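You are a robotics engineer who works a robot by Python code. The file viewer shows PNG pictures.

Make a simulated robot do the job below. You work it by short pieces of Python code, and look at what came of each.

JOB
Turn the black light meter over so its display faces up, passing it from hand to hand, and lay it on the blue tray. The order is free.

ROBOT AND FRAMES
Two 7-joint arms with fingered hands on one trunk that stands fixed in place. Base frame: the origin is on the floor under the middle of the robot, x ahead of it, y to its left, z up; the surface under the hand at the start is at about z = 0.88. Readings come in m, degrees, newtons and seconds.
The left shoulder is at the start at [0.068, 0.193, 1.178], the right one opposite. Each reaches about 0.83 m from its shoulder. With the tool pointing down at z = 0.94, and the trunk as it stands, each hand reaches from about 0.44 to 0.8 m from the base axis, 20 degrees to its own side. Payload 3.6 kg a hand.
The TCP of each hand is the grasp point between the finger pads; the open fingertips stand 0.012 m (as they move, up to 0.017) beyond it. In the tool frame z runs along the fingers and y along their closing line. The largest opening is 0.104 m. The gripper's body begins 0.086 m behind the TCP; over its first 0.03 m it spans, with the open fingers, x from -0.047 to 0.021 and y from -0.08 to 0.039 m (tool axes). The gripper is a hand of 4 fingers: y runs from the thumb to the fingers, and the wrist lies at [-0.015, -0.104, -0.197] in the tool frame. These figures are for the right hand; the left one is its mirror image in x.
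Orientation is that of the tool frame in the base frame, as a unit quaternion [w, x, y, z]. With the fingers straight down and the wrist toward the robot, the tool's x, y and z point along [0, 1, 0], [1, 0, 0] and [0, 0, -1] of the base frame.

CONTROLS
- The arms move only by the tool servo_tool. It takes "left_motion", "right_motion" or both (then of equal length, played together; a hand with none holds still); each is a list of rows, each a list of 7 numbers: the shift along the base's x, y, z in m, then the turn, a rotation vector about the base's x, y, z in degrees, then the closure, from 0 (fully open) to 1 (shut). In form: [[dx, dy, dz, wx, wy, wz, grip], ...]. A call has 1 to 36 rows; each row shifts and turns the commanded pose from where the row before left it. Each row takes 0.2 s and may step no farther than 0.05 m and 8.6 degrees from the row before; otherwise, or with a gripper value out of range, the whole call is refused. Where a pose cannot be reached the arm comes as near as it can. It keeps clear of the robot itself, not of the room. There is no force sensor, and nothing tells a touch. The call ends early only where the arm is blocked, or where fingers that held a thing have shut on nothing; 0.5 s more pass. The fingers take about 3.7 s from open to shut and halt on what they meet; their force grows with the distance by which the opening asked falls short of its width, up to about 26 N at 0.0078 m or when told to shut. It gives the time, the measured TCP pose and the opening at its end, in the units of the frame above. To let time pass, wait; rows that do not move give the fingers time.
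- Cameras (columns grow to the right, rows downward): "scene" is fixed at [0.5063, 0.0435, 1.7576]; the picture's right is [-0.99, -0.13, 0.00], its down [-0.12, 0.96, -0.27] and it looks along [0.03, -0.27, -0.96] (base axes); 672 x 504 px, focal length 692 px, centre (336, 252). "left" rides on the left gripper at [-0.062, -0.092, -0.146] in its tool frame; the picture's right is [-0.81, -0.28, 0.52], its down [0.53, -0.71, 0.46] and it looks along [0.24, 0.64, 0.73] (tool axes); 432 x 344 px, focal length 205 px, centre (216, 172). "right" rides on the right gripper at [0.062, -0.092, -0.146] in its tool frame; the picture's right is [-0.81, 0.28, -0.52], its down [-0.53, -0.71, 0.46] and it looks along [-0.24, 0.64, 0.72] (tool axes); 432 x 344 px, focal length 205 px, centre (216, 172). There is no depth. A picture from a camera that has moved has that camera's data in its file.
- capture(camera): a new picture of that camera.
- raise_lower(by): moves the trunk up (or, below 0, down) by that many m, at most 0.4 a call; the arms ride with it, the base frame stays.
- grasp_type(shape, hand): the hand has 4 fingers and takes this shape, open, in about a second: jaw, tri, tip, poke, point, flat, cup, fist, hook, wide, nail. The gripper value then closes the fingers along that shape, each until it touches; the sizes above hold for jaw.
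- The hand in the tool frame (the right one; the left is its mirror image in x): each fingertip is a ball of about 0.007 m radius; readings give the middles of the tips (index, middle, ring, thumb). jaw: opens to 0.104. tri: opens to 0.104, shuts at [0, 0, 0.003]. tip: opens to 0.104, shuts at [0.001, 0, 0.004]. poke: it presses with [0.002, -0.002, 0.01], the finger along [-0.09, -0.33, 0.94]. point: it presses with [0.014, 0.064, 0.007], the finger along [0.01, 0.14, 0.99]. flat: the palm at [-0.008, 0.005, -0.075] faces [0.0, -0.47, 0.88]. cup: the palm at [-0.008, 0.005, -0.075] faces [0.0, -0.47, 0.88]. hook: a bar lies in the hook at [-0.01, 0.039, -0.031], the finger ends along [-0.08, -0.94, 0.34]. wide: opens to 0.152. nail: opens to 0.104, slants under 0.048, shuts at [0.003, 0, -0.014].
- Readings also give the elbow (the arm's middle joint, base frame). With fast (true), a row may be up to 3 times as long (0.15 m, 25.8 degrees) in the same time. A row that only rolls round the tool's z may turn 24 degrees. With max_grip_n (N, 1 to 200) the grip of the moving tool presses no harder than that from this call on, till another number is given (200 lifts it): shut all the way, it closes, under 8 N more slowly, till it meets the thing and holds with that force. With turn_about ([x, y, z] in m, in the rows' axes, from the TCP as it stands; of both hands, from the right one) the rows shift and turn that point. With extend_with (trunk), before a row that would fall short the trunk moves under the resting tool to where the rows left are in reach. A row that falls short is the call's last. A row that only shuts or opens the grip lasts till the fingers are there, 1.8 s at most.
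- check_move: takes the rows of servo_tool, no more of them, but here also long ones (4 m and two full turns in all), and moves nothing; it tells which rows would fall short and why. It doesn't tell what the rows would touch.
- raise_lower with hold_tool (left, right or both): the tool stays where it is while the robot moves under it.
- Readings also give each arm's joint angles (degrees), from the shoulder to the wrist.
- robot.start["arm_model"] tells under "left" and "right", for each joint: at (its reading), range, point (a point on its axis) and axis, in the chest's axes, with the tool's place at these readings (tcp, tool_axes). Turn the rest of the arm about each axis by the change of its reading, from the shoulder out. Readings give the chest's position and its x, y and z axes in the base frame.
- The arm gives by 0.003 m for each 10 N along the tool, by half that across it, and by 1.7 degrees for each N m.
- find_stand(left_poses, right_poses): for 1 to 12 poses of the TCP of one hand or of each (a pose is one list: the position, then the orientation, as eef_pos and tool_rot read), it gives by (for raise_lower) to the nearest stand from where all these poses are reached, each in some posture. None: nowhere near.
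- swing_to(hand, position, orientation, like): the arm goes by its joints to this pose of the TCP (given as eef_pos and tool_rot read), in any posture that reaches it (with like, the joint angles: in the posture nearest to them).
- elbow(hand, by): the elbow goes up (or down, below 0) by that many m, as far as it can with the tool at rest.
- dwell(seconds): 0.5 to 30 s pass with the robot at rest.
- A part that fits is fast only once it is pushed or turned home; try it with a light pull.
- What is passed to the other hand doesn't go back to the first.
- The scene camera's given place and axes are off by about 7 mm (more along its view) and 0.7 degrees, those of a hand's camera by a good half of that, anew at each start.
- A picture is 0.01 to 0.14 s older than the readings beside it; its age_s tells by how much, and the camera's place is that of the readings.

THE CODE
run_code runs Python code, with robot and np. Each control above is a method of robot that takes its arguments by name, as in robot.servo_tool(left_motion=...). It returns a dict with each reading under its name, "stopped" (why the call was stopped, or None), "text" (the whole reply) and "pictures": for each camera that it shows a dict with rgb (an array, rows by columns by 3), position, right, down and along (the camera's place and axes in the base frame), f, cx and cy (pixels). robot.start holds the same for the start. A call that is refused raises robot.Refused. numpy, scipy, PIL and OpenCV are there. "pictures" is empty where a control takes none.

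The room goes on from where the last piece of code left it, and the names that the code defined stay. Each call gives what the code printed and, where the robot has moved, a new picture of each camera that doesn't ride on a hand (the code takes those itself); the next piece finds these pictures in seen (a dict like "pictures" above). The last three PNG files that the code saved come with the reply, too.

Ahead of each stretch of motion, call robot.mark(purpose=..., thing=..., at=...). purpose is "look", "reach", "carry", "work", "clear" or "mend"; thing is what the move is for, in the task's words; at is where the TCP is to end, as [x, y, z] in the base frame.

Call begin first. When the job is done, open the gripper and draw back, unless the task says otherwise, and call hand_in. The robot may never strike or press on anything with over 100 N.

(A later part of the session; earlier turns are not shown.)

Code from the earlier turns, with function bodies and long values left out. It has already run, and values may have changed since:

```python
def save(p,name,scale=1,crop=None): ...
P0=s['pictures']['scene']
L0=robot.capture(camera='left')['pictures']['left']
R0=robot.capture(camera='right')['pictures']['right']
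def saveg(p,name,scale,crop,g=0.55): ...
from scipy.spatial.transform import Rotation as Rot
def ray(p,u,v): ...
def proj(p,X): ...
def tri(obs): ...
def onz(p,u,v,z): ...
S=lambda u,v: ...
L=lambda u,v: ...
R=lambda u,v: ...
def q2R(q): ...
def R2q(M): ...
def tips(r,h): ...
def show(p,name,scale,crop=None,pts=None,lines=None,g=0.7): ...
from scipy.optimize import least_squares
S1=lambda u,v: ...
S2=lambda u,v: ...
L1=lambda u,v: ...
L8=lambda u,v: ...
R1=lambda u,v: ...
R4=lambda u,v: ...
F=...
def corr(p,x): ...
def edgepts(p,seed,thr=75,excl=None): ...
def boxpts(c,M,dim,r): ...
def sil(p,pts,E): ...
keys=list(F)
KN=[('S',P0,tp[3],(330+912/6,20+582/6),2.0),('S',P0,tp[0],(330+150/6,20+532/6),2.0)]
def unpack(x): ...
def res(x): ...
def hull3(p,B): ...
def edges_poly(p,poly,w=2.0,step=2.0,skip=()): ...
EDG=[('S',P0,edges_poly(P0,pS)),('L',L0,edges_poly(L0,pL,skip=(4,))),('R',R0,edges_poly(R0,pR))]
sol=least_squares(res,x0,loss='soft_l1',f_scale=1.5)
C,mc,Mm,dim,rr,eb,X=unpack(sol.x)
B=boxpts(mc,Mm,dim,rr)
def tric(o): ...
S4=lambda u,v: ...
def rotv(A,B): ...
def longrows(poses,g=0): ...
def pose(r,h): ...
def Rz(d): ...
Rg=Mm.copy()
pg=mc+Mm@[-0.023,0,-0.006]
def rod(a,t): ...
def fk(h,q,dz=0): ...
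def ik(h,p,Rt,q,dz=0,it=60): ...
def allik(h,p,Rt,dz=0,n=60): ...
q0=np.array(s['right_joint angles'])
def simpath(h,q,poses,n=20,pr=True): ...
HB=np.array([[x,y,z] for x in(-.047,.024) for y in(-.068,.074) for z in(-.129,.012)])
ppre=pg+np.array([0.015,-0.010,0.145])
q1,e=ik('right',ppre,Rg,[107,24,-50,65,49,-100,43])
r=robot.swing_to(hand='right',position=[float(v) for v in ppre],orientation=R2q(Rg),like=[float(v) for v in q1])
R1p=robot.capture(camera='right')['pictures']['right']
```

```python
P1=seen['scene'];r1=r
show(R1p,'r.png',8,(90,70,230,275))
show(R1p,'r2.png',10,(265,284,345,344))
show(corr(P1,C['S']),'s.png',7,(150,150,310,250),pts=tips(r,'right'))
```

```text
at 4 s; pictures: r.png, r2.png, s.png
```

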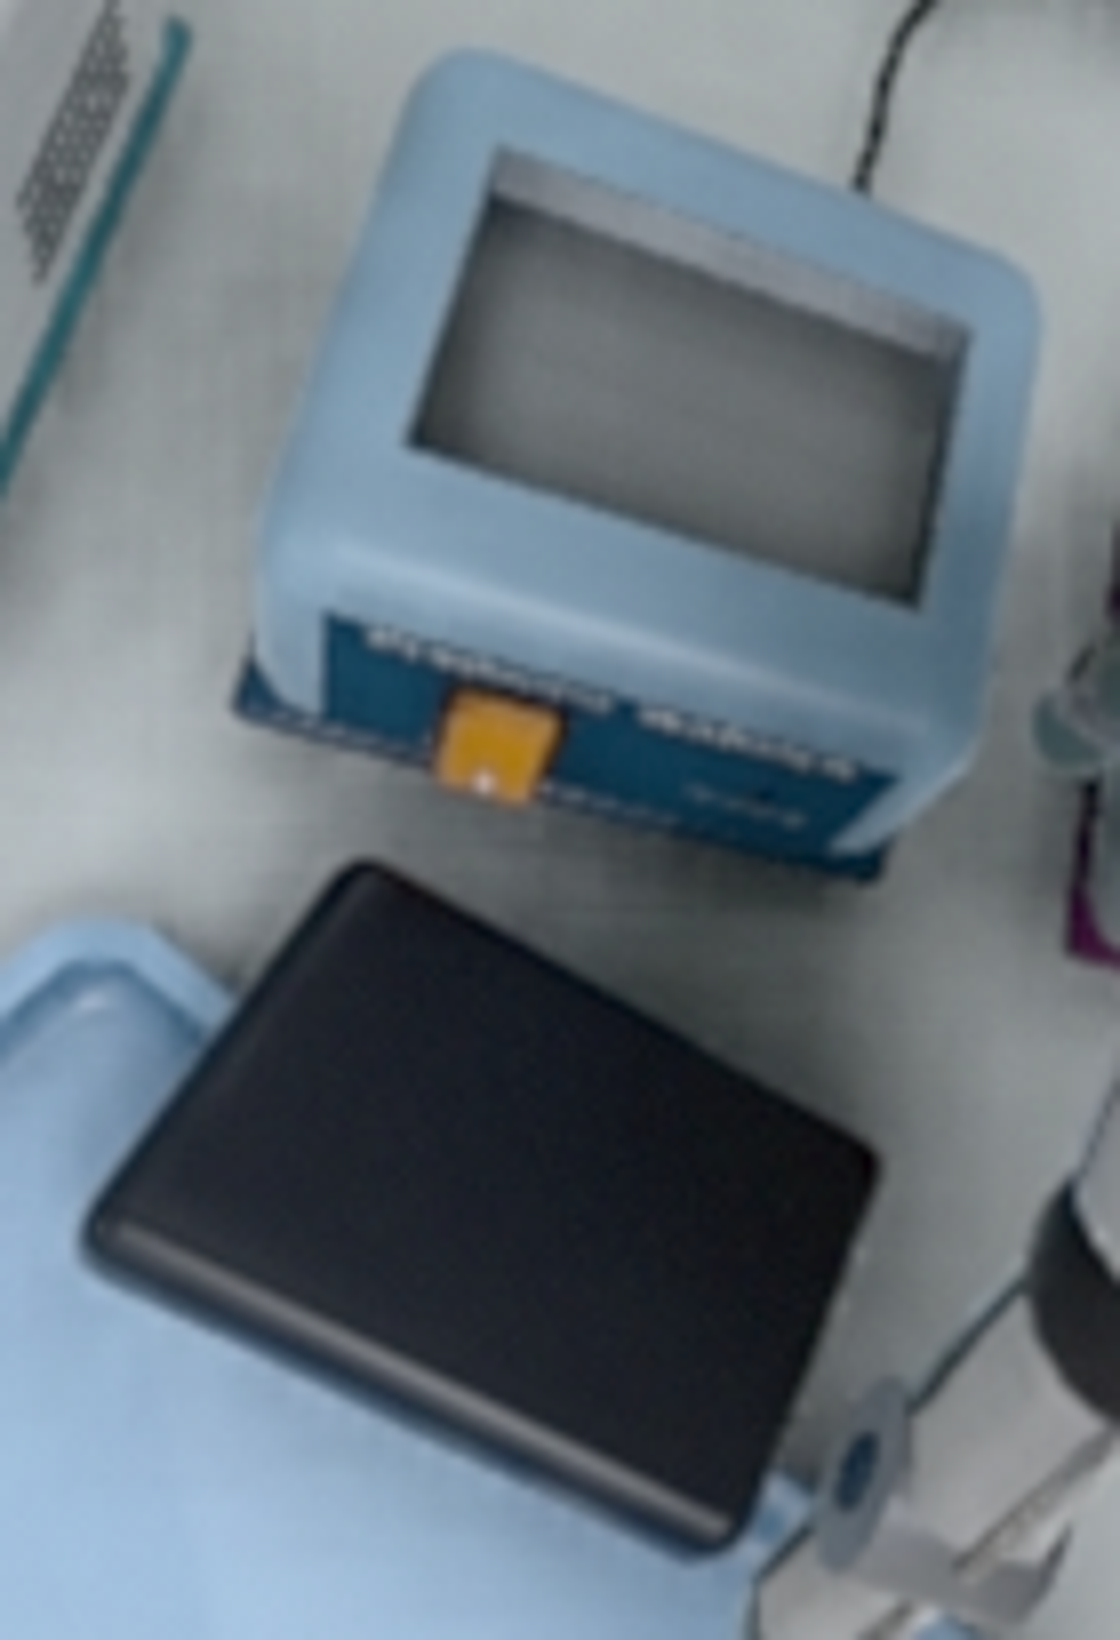

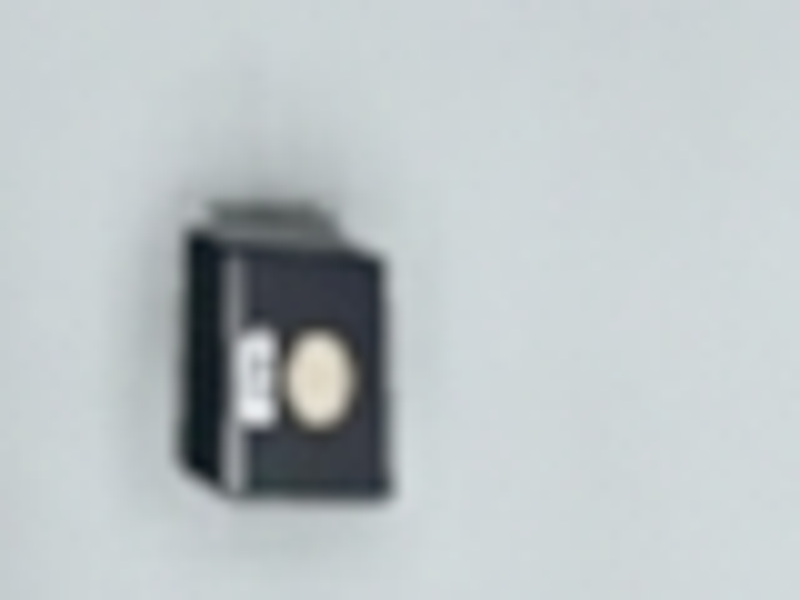

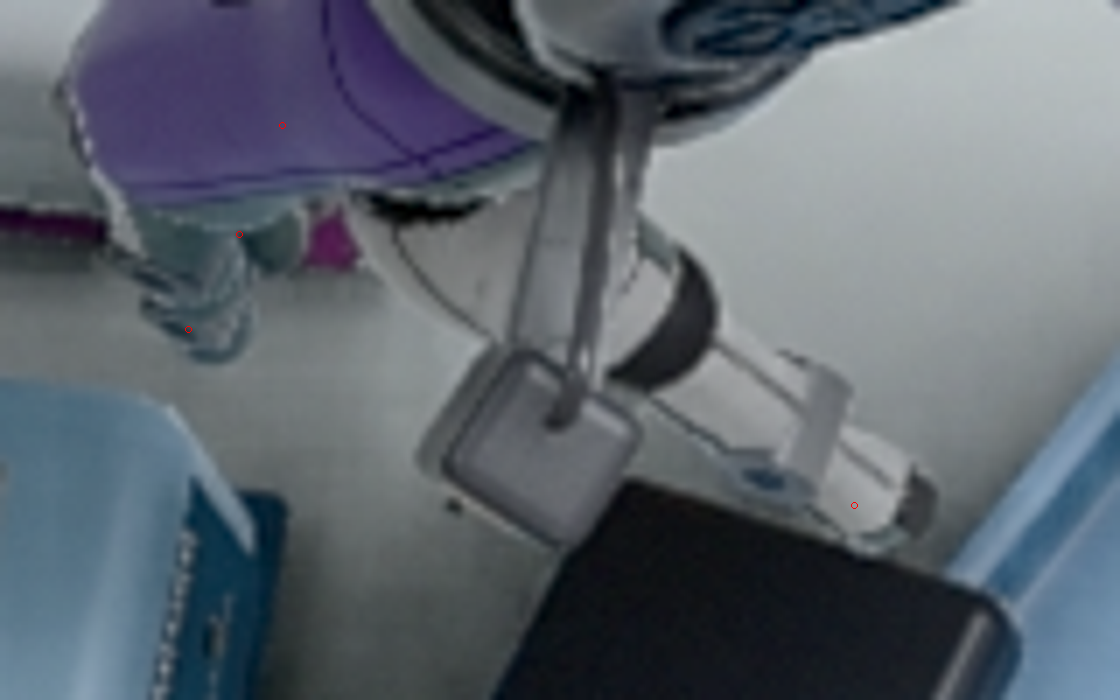

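```python
R2=lambda u,v:('R',R1p,90+u/8,70+v/8)
for k,uv in dict(w_farR=(974,333),w_nearR=(918,609),w_nearL=(405,444),w_farL=(500,144),w_dot=(485,780),w_panTL=(324,610),w_panTR=(900,776)).items(): F[k].append(R2(*uv))
F['c_panTR'].append(('R',R1p,178/4,554/4))
pR1=np.array([(82,1235),(340,872),(378,860),(862,1140),(882,1170),(745,1540),(695,1560),(95,1275)])/8+(90,70)
EDG.append(('R',R1p,edges_poly(R1p,pR1,w=1.5,step=3)))
tp=tips(r1,'right')
KN+=[('S',P1,tp[3],(150+875/7,150+500/7),2.0),('S',P1,tp[0],(150+210/7,150+325/7),2.0)]
def refit():
    global sol,C,mc,Mm,dim,rr,eb,X,B
    sol=least_squares(res,sol.x,loss='soft_l1',f_scale=1.5)
    C,mc,Mm,dim,rr,eb,X=unpack(sol.x)
    sd=np.sqrt(np.diag(np.linalg.inv(sol.jac.T@sol.jac)))
    print(C,mc,Mm.T,dim,rr,eb,sep='\n');print(sd[18:28],sol.cost);B=boxpts(mc,Mm,dim,rr);print('lowest',B[:,2].min())
refit()
for k,Xi in zip(keys,X):print(k,Xi,np.abs(tric(F[k])[1]).max())
for n,o in dict(wbR=[S1(757,255),L8(520,38),R1(742,968),R2(880,883)],wbL=[S1(660,783),L1(581,633),R1(358,715),R2(230,715)],pb=[S2(708,942),L1(948,427),R1(860,1052),R2(1066,950)],
  tFL=[S4(172,668),L1(626,710),R4(436,517),R2(100,957)],tNL=[S4(545,948),L1(655,1025),R4(113,590)],tNR=[S4(964,378),R4(365,1010)],tFR=[S4(605,117),R4(645,842),('R',R1p,850/4,1135/4)]).items(): print(n,*tric(o))
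for n,p,nm,sc,cr in[('S',P0,'s.png',6,(180,205,310,340)),('L',L0,'l.png',6,(315,115,432,215)),('R',R1p,'r.png',7,(85,165,215,280))]:
    q=corr(p,C[n]);show(q,nm,sc,cr,lines=[hull3(q,B)])
```

```text
{'S': array([-2.395 , -1.4961, -5.5557, -0.2365, -0.0623,  0.1532]), 'L': array([-0.0734, -0.8918,  1.6346, -0.0254,  0.0413, -0.1059]), 'R': array([-0.2399,  4.2309, -3.6604,  0.0136, -0.0338,  0.0053])}
[ 0.6498 -0.1492  0.9081]
[[ 0.2861  0.9568  0.0517]
 [ 0.9288 -0.2637 -0.2602]
 [-0.2354  0.1225 -0.9642]]
[0.126  0.0877 0.0224]
0.006058385061264238
[ 0.0068 -0.0886 -0.2167]
[1.0761 1.1182 1.6834 0.8221 0.3346 0.2094 0.6503 0.707  1.1307 0.7509] 34.933986852348625
lowest 0.8843272626620508
w_farR [ 0.8342 -0.1898  0.9635] 0.5
w_nearR [ 0.7666 -0.1892  0.9635] 0.4
w_nearL [ 0.7663 -0.092   0.9635] 0.5
w_farL [ 0.8343 -0.0916  0.9635] 0.5
w_dot [ 0.7255 -0.1209  0.9189] 0.3
w_panTL [ 0.7347 -0.0878  0.9561] 0.4
w_panTR [ 0.7353 -0.1935  0.9561] 0.4
p_lidFL [ 0.8415 -0.2949  0.9994] 0.4
p_lidNLb [ 0.7603 -0.2941  0.9818] 0.5
p_panTL [ 0.7308 -0.2782  0.9612] 0.8
c_panTR [ 0.7093 -0.0003  0.9679] 0.3
plate [ 1.0488 -0.1419  1.0893] 0.2
wbR [ 0.7357 -0.2113  0.89  ] [array([-0.4, -0. ]), array([0.2, 0.1]), array([ 0.1, -0.1]), array([-0.1,  0.2])]
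wbL [ 0.734  -0.0704  0.8925] [array([ 0.1, -0.9]), array([-0.2,  0.1]), array([-0.3,  0.1]), array([-0.3, -0.3])]
pb [ 0.7306 -0.2586  0.8912] [array([-0.7, -0.6]), array([ 0.1, -0.4]), array([-0.3,  0.1]), array([-0.4,  0.4])]
tFL [ 0.6803 -0.0629  0.8958] [array([-0.6, -0.7]), array([0.6, 0.2]), array([-0.2,  0.1]), array([-0.8, -0.5])]
tNL [0.5517 0.0091 0.8951] [array([-0.3,  0.5]), array([0.7, 0.6]), array([ 0.6, -0.2])]
tNR [ 0.4413 -0.187   0.8943] [array([0., 0.]), array([ 0., -0.])]
tFR [ 0.5693 -0.2601  0.8958] [array([-1. ,  0.4]), array([0.7, 0.2]), array([-0.7,  1. ])]
at 4 s; pictures: s.png, l.png, r.png
```

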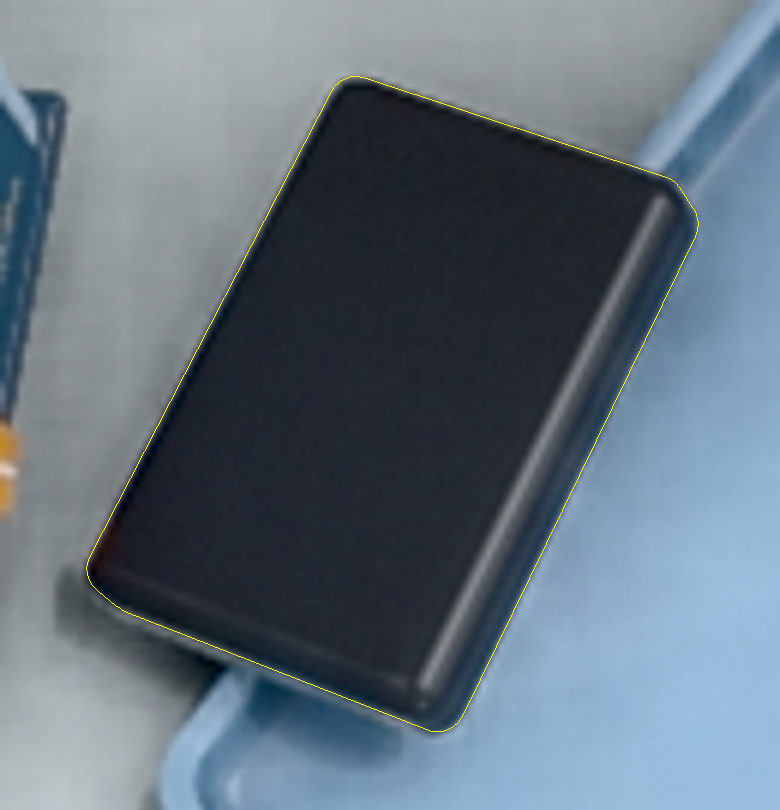

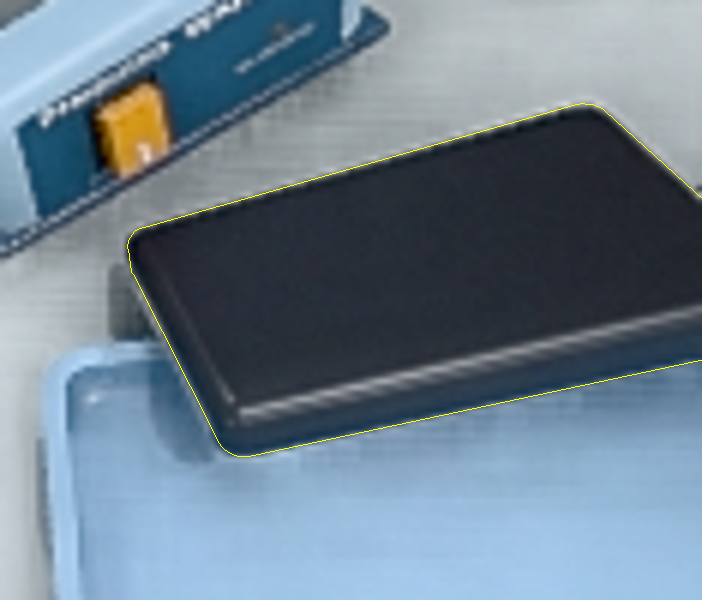

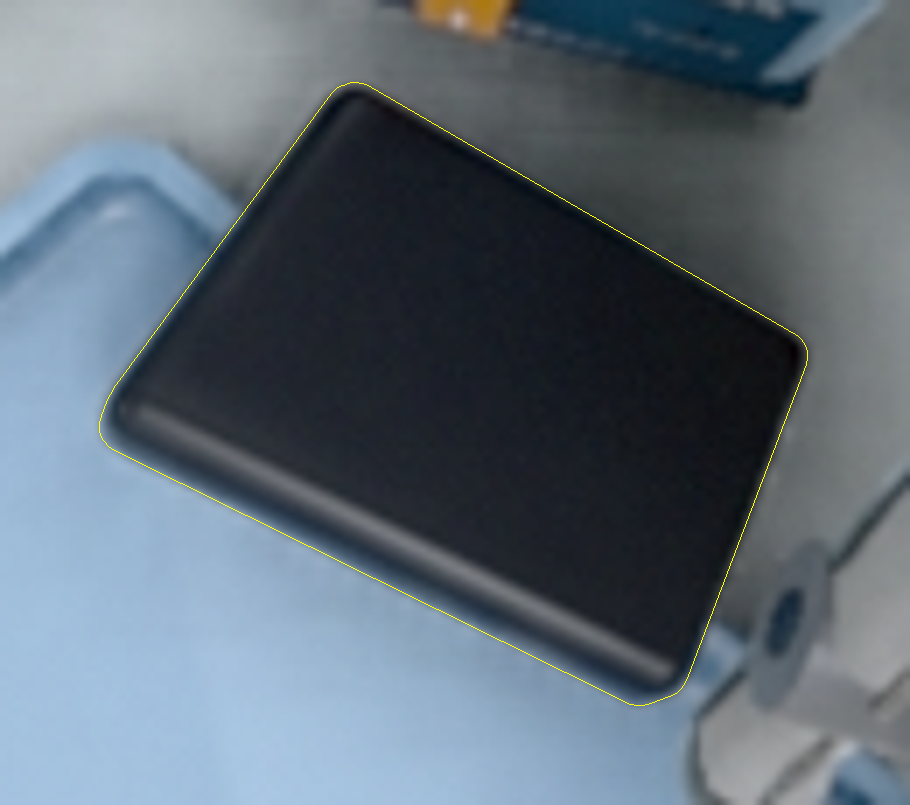

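```python
from math import comb
def bez(P,u):
    P=np.array(P,float);n=len(P)-1;return sum(comb(n,i)*u**i*(1-u)**(n-i)*P[i] for i in range(n+1))
ss=lambda t:(lambda t:t*t*(3-2*t))(float(np.clip(t,0,1)))
def path(P,Ra,Rb,n,ra=(0,1)):
    w=np.radians(rotv(Ra,Rb))
    return [(bez(P,ss(t)),Rot.from_rotvec(w*ss((t-ra[0])/(ra[1]-ra[0]))).as_matrix()@Ra) for t in np.linspace(0,1,n+1)]
def rows(ps,g):
    o=longrows(ps);g=np.broadcast_to(g,len(o))
    for a,b in zip(o,g):a[6]=float(b)
    a=np.array(o);assert np.linalg.norm(a[:,:3],axis=1).max()<=0.05 and np.linalg.norm(a[:,3:6],axis=1).max()<=8.6,(np.linalg.norm(a[:,:3],axis=1).max(),np.linalg.norm(a[:,3:6],axis=1).max())
    return o
E=lambda ax,d:Rot.from_euler(ax,d,degrees=True).as_matrix()
Rg=Mm@E('x',-2.3)@E('y',3); pg=mc+Mm@[-0.023,0,-0.0053]
ft=np.array(r['right_fingertips']);W=pg+ft@Rg.T
print('tips in meter frame',(W-mc)@Mm,'world z',W[:,2]-0.007)
p0,Ra=pose(r,'right')
mv=rows(path([p0,pg-Mm[:,2]*0.045,pg],Ra,Rg,10,(0,.6)),0)
print(robot.check_move(right_motion=mv)['text'])
robot.mark(purpose='reach',thing='black light meter',at=[float(v) for v in pg])
r=robot.servo_tool(right_motion=mv);print(r['text'],pg,R2q(Rg))
R2p=robot.capture(camera='right')['pictures']['right'];L2p=robot.capture(camera='left')['pictures']['left']
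q=corr(R2p,C['R']);show(q,'r.png',3,(0,60,330,344),lines=[hull3(q,B)],pts=tips(r,'right'))
q=corr(L2p,C['L']);show(q,'l.png',7,(300,90,432,215),lines=[hull3(q,B)],pts=tips(r,'right'))
```

```text
tips in meter frame [[-0.0166  0.0587 -0.0046]
 [-0.0344  0.0594 -0.0029]
 [-0.0521  0.0586 -0.007 ]
 [-0.0228 -0.0592 -0.0012]] world z [0.8894 0.8866 0.89   0.9165]
every row is in reach
right fingertips at the last pose, as now bent (base frame): [[0.7, -0.181, 0.897], [0.695, -0.197, 0.894], [0.691, -0.214, 0.896], [0.588, -0.155, 0.923]]
time_s: 6.0
left_eef_pos: [0.576, 0.0751, 1.164]
left_tool_rot: [0.0, 0.706, 0.708, 0.001]
left_opening: 0.1037
left_shape: jaw
left_fingertips: [[-0.0066, 0.0575, 0.0033], [0.0106, 0.0593, 0.0038], [0.0277, 0.0601, 0.0002], [-0.0001, -0.059, 0.0026]]
left_joint angles: [115.3, 22.8, -51.7, 92.9, 53.4, -108.7, 51.6]
left_elbow: [0.3666, 0.2943, 1.1882]
right_eef_pos: [0.6431, -0.1722, 0.9108]
right_tool_rot: [-0.12, 0.795, 0.594, -0.026]
right_opening: 0.1041
right_shape: jaw
right_fingertips: [[0.0062, 0.0586, 0.0034], [-0.0116, 0.0593, 0.0042], [-0.0291, 0.0586, -0.0009], [0.0001, -0.0593, 0.0017]]
right_joint angles: [87.9, 27.6, -47.3, 74.7, 41.9, -86.9, 48.6]
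right_elbow: [0.3292, -0.3185, 1.0561]
right joints allow a turn about the tool's z of: [70.0, -80.0]
trunk travel left (down, up): [-0.411, 0.125]
chest position: [0.0504, 0.0001, 1.188]
chest axes: [[0.8885, 0.0, -0.4588], [0.0, 1.0, 0.0], [0.4588, 0.0, 0.8885]] [ 0.6445 -0.1719  0.912 ] [-0.12032737396769631, 0.7959670592339972, 0.592727839553212, -0.025129104779163407]
at 6 s; pictures: scene, r.png, l.png
```

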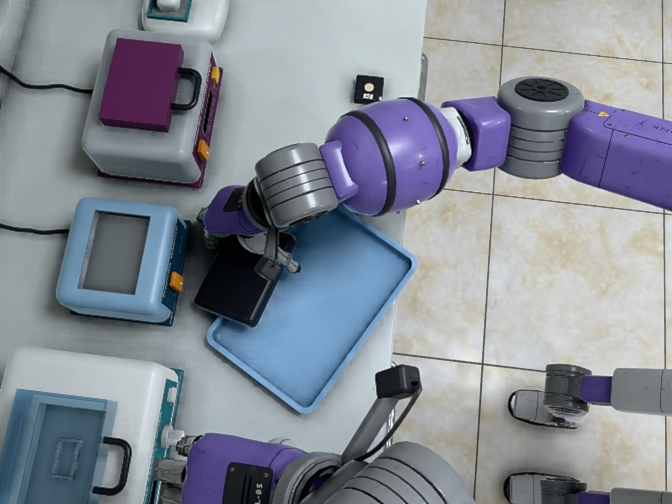

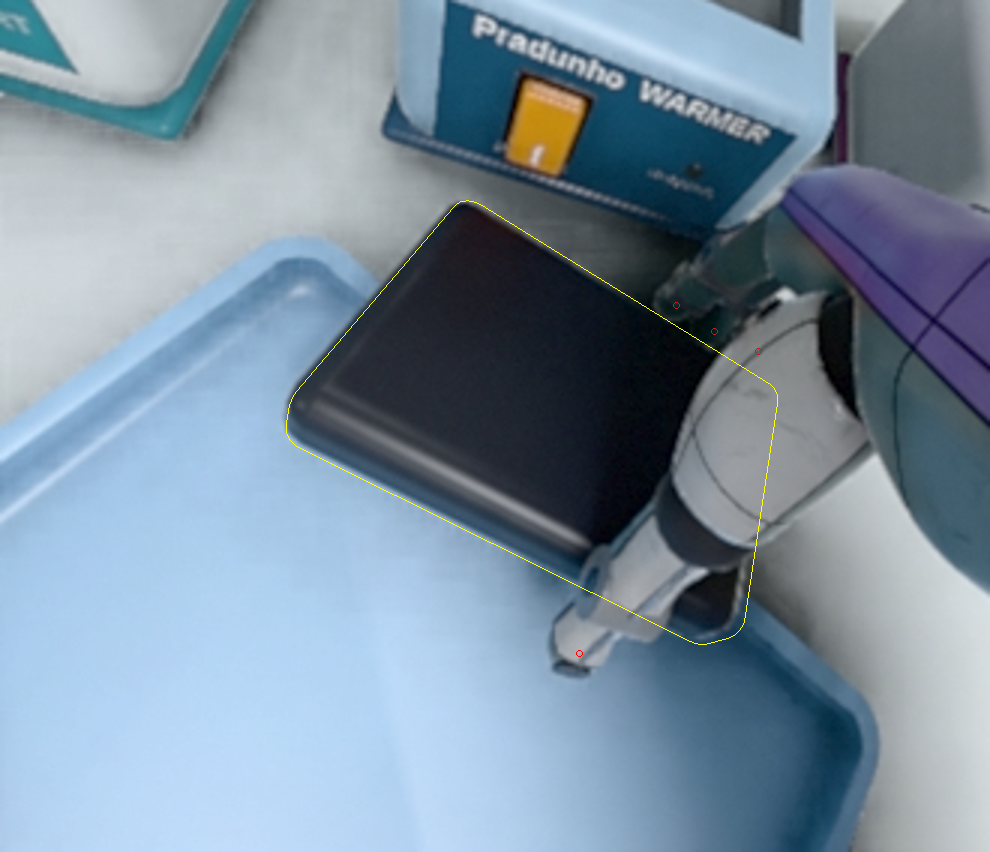

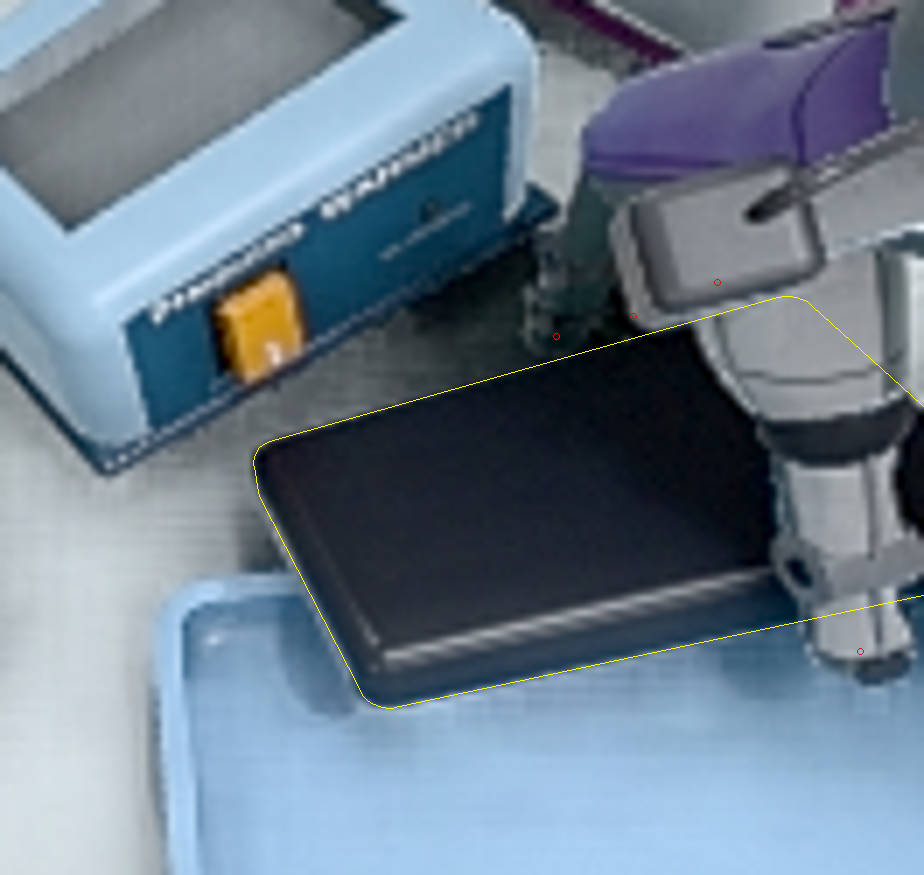

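```python
r=robot.servo_tool(right_motion=[[0,0,0,0,0,0,1]]);print(r['text'])
R3p=robot.capture(camera='right')['pictures']['right'];L3p=robot.capture(camera='left')['pictures']['left'];r3=r
print((tips(r,'right')-mc)@Mm)
q=corr(R3p,C['R']);show(q,'r.png',3,(0,60,330,344),lines=[hull3(q,B)],pts=tips(r,'right'))
q=corr(L3p,C['L']);show(q,'l.png',7,(300,90,432,215),lines=[hull3(q,B)],pts=tips(r,'right'))
```

```text
time_s: 7.5
left_eef_pos: [0.5761, 0.0752, 1.1639]
left_tool_rot: [0.0, 0.706, 0.708, 0.001]
left_opening: 0.1037
left_shape: jaw
left_fingertips: [[-0.0066, 0.0575, 0.0033], [0.0106, 0.0593, 0.0038], [0.0277, 0.0601, 0.0002], [-0.0001, -0.059, 0.0026]]
left_joint angles: [115.3, 22.8, -51.7, 92.9, 53.4, -108.7, 51.6]
left_elbow: [0.3666, 0.2943, 1.1882]
right_eef_pos: [0.6432, -0.1719, 0.9104]
right_tool_rot: [-0.12, 0.795, 0.594, -0.026]
right_opening: 0.0846
right_shape: jaw
right_fingertips: [[0.0061, 0.0501, 0.0047], [-0.0119, 0.0502, 0.0043], [-0.0284, 0.0496, -0.0004], [0.0009, -0.0493, 0.0043]]
right_joint angles: [87.9, 27.5, -47.4, 74.6, 41.8, -86.8, 48.6]
right_elbow: [0.3292, -0.3185, 1.0561]
right joints allow a turn about the tool's z of: [70.0, -80.0]
trunk travel left (down, up): [-0.411, 0.125]
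chest position: [0.0505, 0.0001, 1.188]
chest axes: [[0.8885, 0.0, -0.4589], [0.0, 1.0, 0.0], [0.4589, 0.0, 0.8885]]
[[-0.017   0.0495 -0.001 ]
 [-0.035   0.0497 -0.0005]
 [-0.0517  0.049  -0.0044]
 [-0.0225 -0.0498  0.0028]]
at 8 s; pictures: scene, r.png, l.png
```

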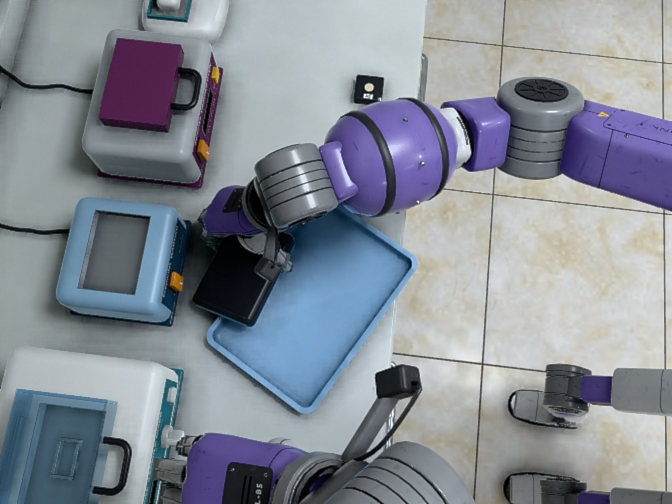

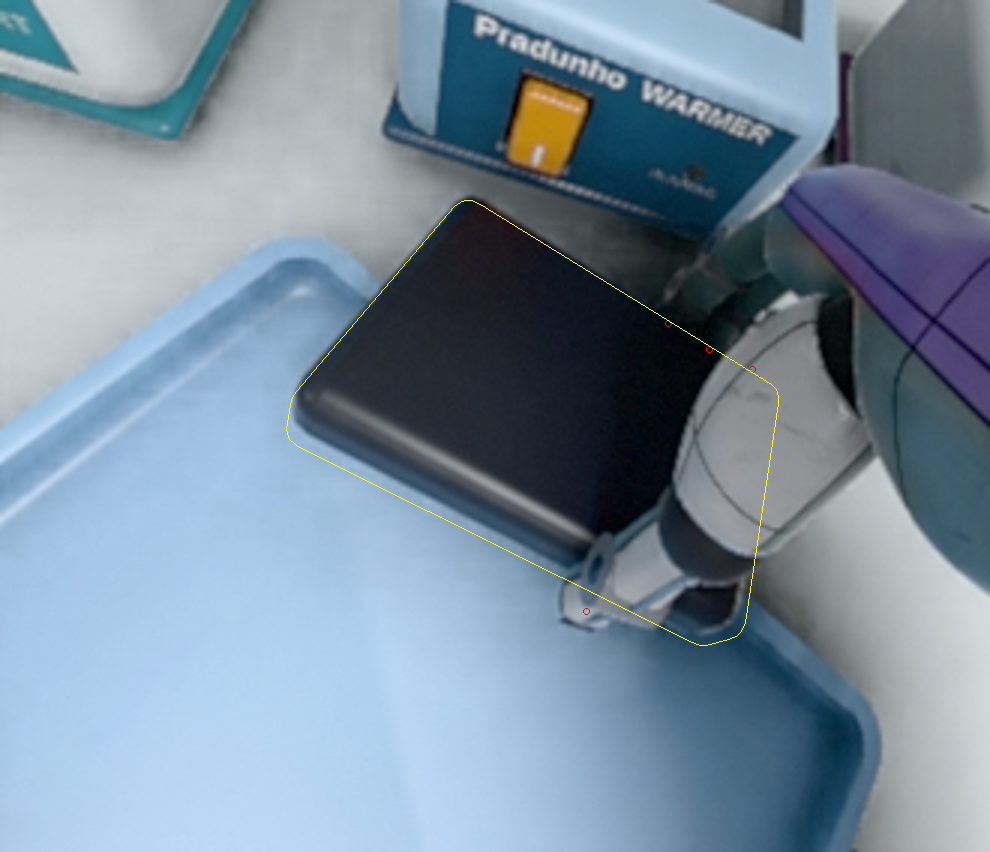

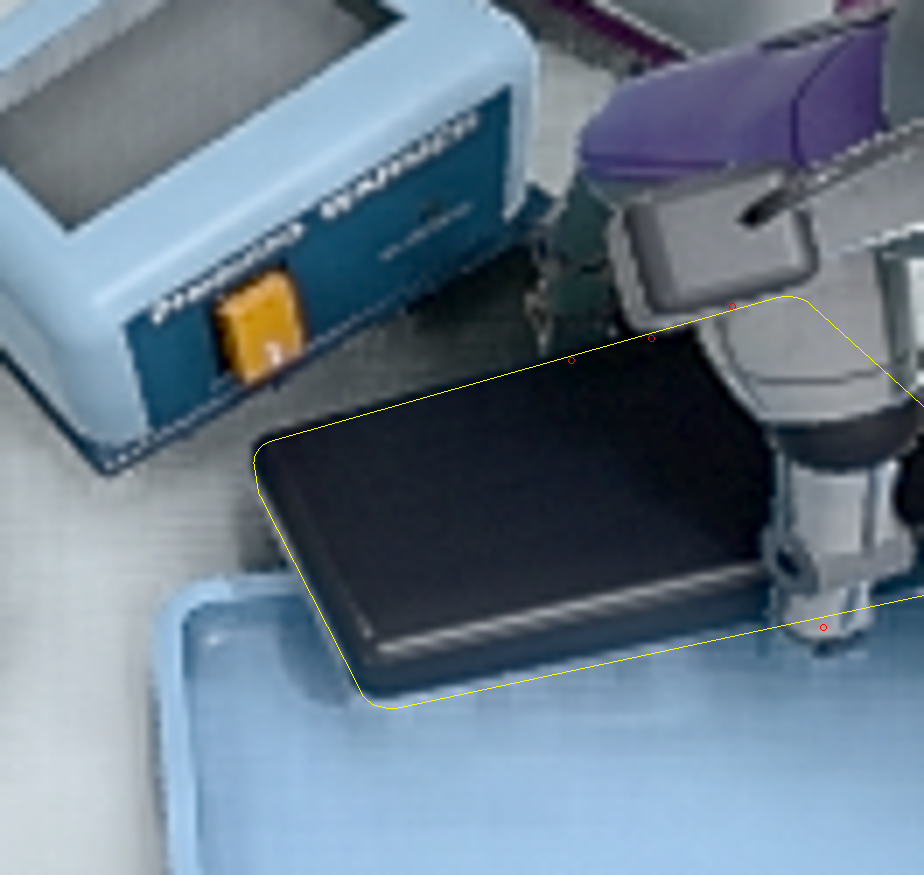

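```python
pR_,RR_=pose(r,'right');pL_,RL_=pose(r,'left')
Tm=RR_.T@Mm; om=RR_.T@(mc+Mm[:,1]*0.0015-pR_);print(om,Tm)
Mh=Rz(-15)@np.array([[0,0,1],[1,0,0],[0,1,0]]).T
hc=np.array([0.565,-0.115,1.085])
RhR=Mh@Tm.T; phR=hc-RhR@om
RhL=Mh@np.diag([-1,1,-1]); phL=hc+RhL@[-0.032,0,-0.004]
n=20
pr_=path([pR_,pR_+[-0.005,0,0.09],phR+[0.03,-0.03,0],phR],RR_,RhR,n,(0.18,1))
pLpre=phL-RhL[:,2]*0.085
pl_=path([pL_,pLpre-RhL[:,2]*0.05,pLpre],RL_,RhL,n,(0,1))
mr=rows(pr_,1);ml=rows(pl_,0)
for (p,Rm) in pr_[::2]:
    Bq=boxpts(p+Rm@om,Rm@Tm,dim,rr);print(np.round(p,3),'meter low',round(Bq[:,2].min(),3),'wrist',np.round(p+Rm@[-.015,-.104,-.197],2))
print(robot.check_move(right_motion=mr,left_motion=ml)['text'])
print(robot.check_move(right_motion=mr+longrows([(phR,RhR),(phR-RhR[:,2]*0.14,RhR)],1))['text'])
print(robot.check_move(left_motion=ml+longrows([(pLpre,RhL),(phL,RhL)]))['text'])
```

```text
[0.0233 0.0022 0.0047] [[ 0.9987 -0.005  -0.0501]
 [ 0.003   0.9992 -0.0396]
 [ 0.0502  0.0394  0.998 ]]
[ 0.643 -0.172  0.91 ] meter low 0.884 wrist [ 0.58 -0.19  1.12]
[ 0.643 -0.172  0.918] meter low 0.891 wrist [ 0.58 -0.19  1.13]
[ 0.64  -0.171  0.938] meter low 0.911 wrist [ 0.57 -0.19  1.15]
[ 0.635 -0.169  0.964] meter low 0.935 wrist [ 0.56 -0.2   1.17]
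[ 0.625 -0.164  0.993] meter low 0.96 wrist [ 0.54 -0.23  1.19]
[ 0.612 -0.156  1.02 ] meter low 0.981 wrist [ 0.5  -0.26  1.18]
[ 0.597 -0.146  1.04 ] meter low 0.999 wrist [ 0.47 -0.28  1.16]
[ 0.583 -0.136  1.053] meter low 1.01 wrist [ 0.44 -0.29  1.12]
[ 0.572 -0.127  1.06 ] meter low 1.018 wrist [ 0.42 -0.29  1.08]
[ 0.565 -0.12   1.061] meter low 1.021 wrist [ 0.41 -0.28  1.05]
[ 0.562 -0.118  1.062] meter low 1.022 wrist [ 0.4  -0.27  1.04]
every row is in reach
left fingertips at the last pose, as now bent (base frame): [[0.644, -0.048, 1.124], [0.645, -0.049, 1.107], [0.647, -0.046, 1.09], [0.532, -0.016, 1.117]]
right fingertips at the last pose, as now bent (base frame): [[0.612, -0.129, 1.069], [0.612, -0.128, 1.051], [0.611, -0.131, 1.035], [0.517, -0.1, 1.064]]
every row is in reach
right fingertips at the last pose, as now bent (base frame): [[0.57, -0.262, 1.062], [0.57, -0.261, 1.044], [0.569, -0.264, 1.028], [0.475, -0.233, 1.057]]
every row is in reach
left fingertips at the last pose, as now bent (base frame): [[0.622, -0.13, 1.124], [0.623, -0.131, 1.107], [0.625, -0.128, 1.09], [0.51, -0.098, 1.117]]
at 8 s; pictures: scene
```

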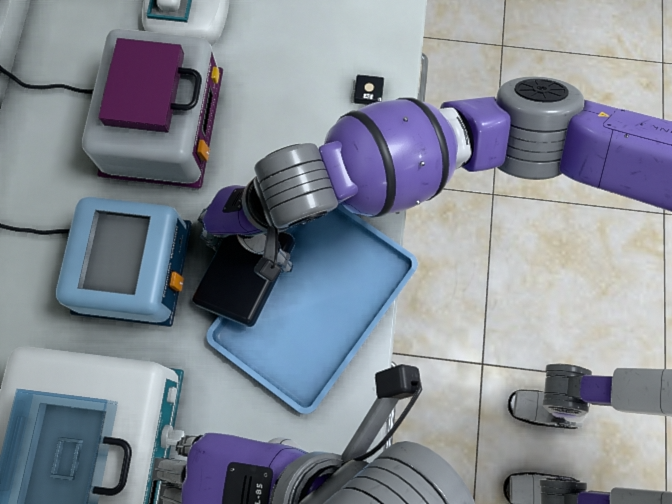

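```python
robot.mark(purpose='carry',thing='black light meter',at=[float(v) for v in phR])
r=robot.servo_tool(right_motion=mr,left_motion=ml);print(r['text'],phR,pLpre);r4=r
R4p=robot.capture(camera='right')['pictures']['right'];L4p=robot.capture(camera='left')['pictures']['left'];P4=robot.capture(camera='scene')['pictures']['scene']
p_,R_=pose(r,'right');B4=boxpts(p_+R_@om,R_@Tm,dim,rr);TT=np.vstack([tips(r,'right'),tips(r,'left')])
q=corr(R4p,C['R']);show(q,'r.png',3,(0,0,330,344),lines=[hull3(q,B4)],pts=TT)
q=corr(L4p,C['L']);show(q,'l.png',3,(100,0,432,344),lines=[hull3(q,B4)],pts=TT)
q=corr(P4,C['S']);show(q,'s.png',5,(180,180,400,400),lines=[hull3(q,B4)],pts=TT)
```

```text
time_s: 12.0
left_eef_pos: [0.5915, -0.029, 1.1185]
left_tool_rot: [0.434, 0.561, 0.429, -0.559]
left_opening: 0.1037
left_shape: jaw
left_fingertips: [[-0.0066, 0.0575, 0.0033], [0.0106, 0.0593, 0.0038], [0.0277, 0.0601, 0.0002], [-0.0001, -0.059, 0.0026]]
left_joint angles: [69.9, 16.3, -20.3, 86.7, 93.7, -53.5, 39.9]
left_elbow: [0.2957, 0.2691, 0.9747]
right_eef_pos: [0.5631, -0.1171, 1.0627]
right_tool_rot: [-0.431, 0.555, 0.408, 0.583]
right_opening: 0.0835
right_shape: jaw
right_fingertips: [[0.0061, 0.0493, 0.0041], [-0.0107, 0.0504, 0.0036], [-0.0276, 0.0502, 0.0004], [-0.0006, -0.0489, 0.0035]]
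right_joint angles: [38.9, 29.0, -5.2, 114.6, 68.8, -32.2, 62.7]
right_elbow: [0.1517, -0.3401, 0.9154]
left joints allow a turn about the tool's z of: [80.0, -110.0]
right joints allow a turn about the tool's z of: [170.0, -10.0]
trunk travel left (down, up): [-0.411, 0.125]
chest position: [0.0508, 0.0001, 1.1876]
chest axes: [[0.8882, 0.0, -0.4594], [0.0, 1.0, 0.0], [0.4594, 0.0, 0.8882]] [ 0.562  -0.1177  1.0615] [ 0.588 -0.029  1.117]
at 12 s; pictures: scene, r.png, l.png, s.png
```

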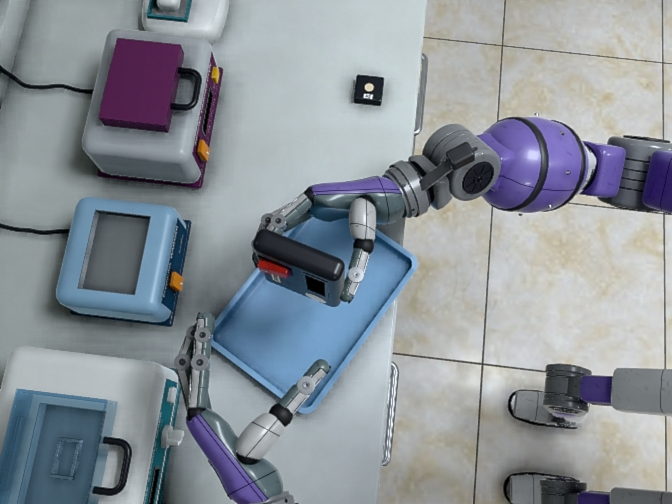

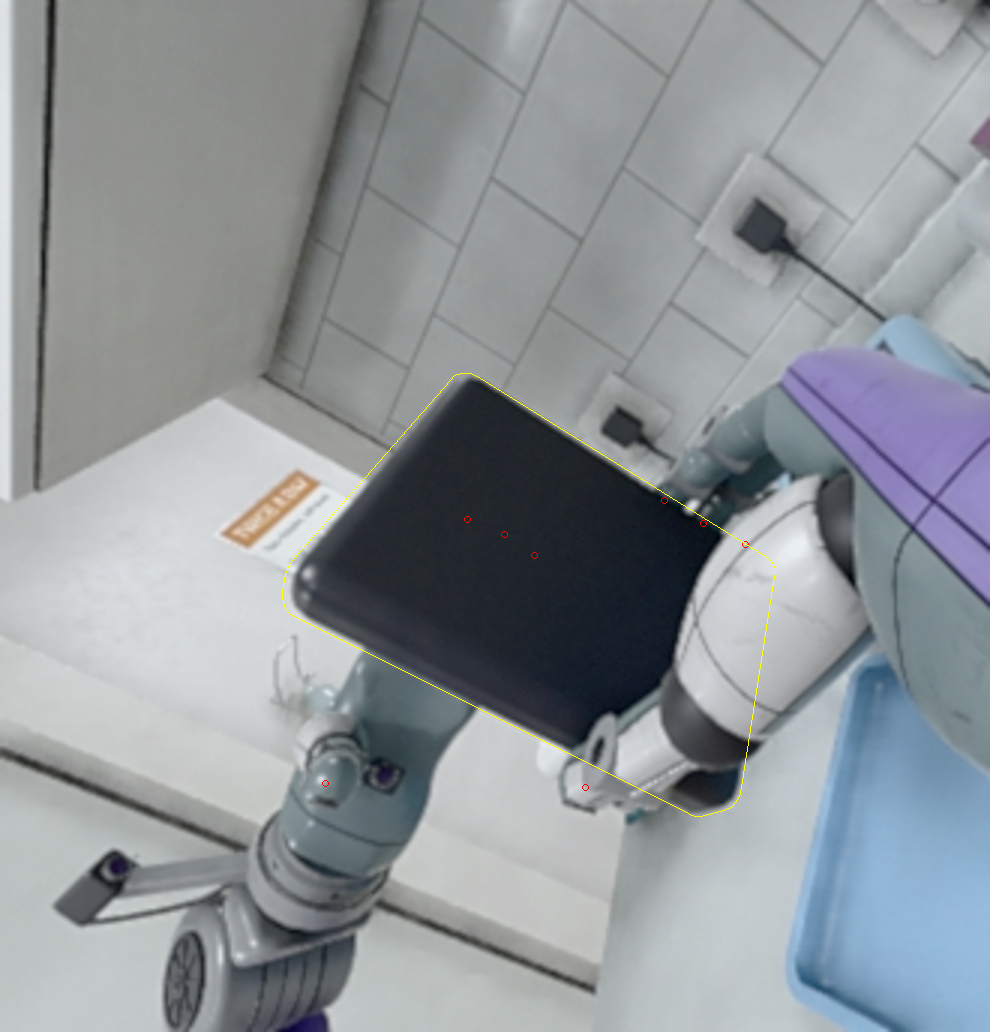

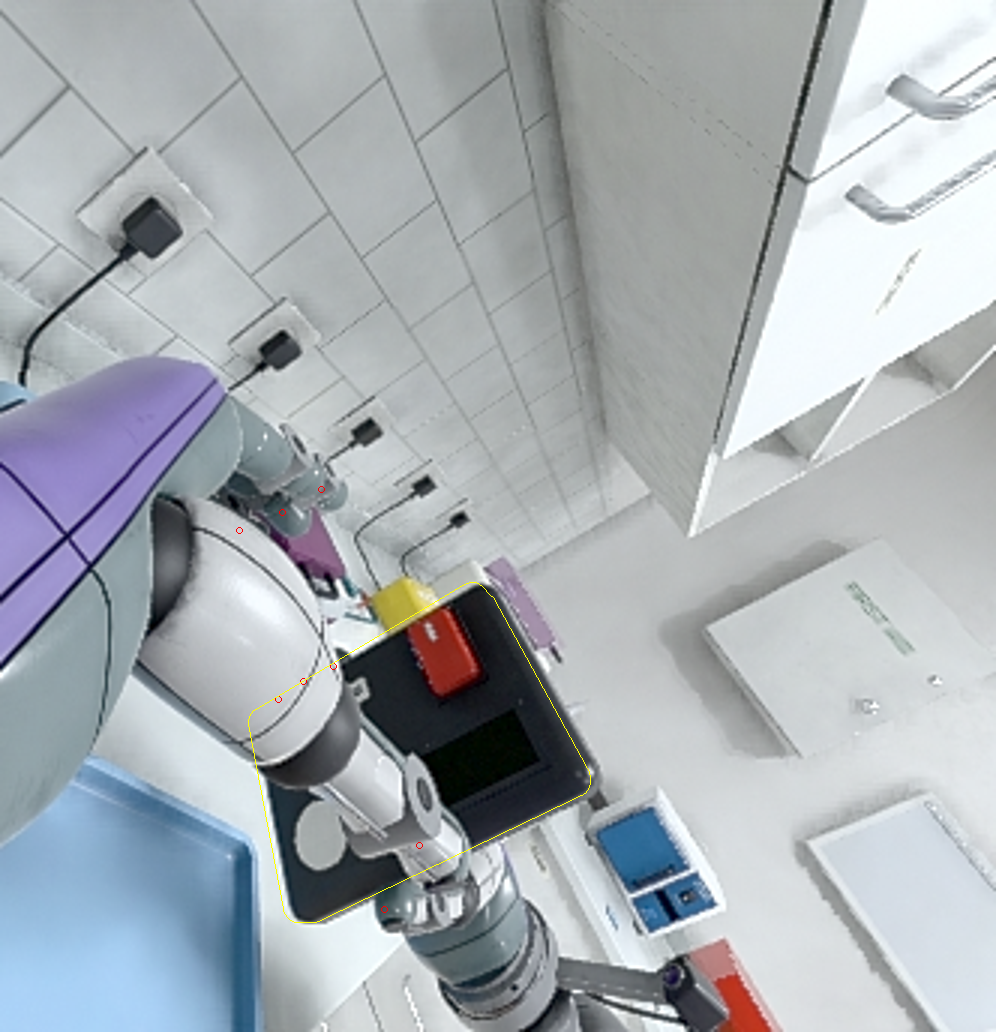

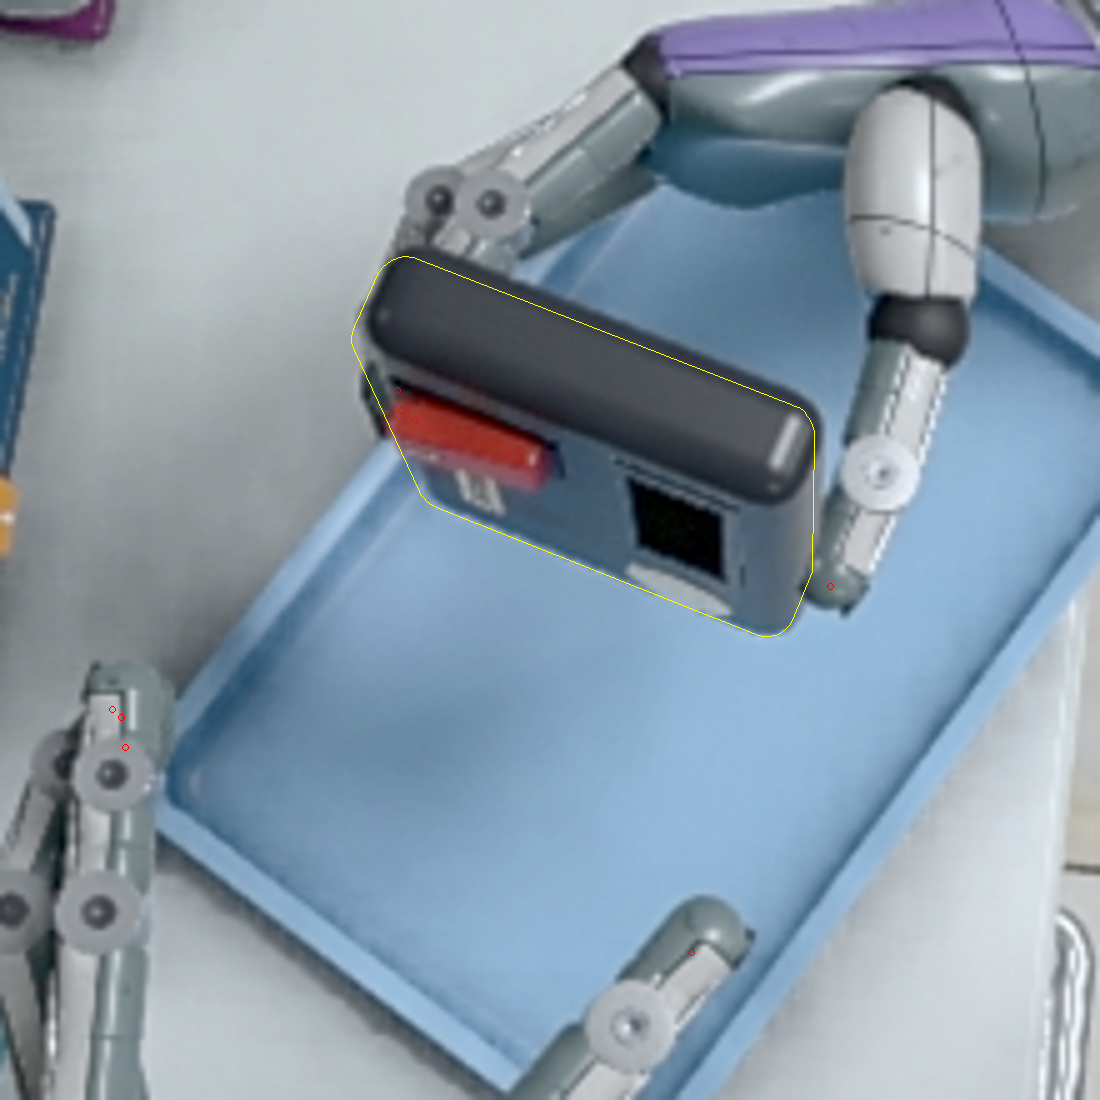

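```python
show(P4,'s.png',7,(195,215,375,395),g=0.7)
show(L4p,'l.png',8,(175,180,310,320),g=0.6)
show(R4p,'r.png',6,(85,115,265,285),g=0.6)
```

```text
at 12 s; pictures: s.png, l.png, r.png
```

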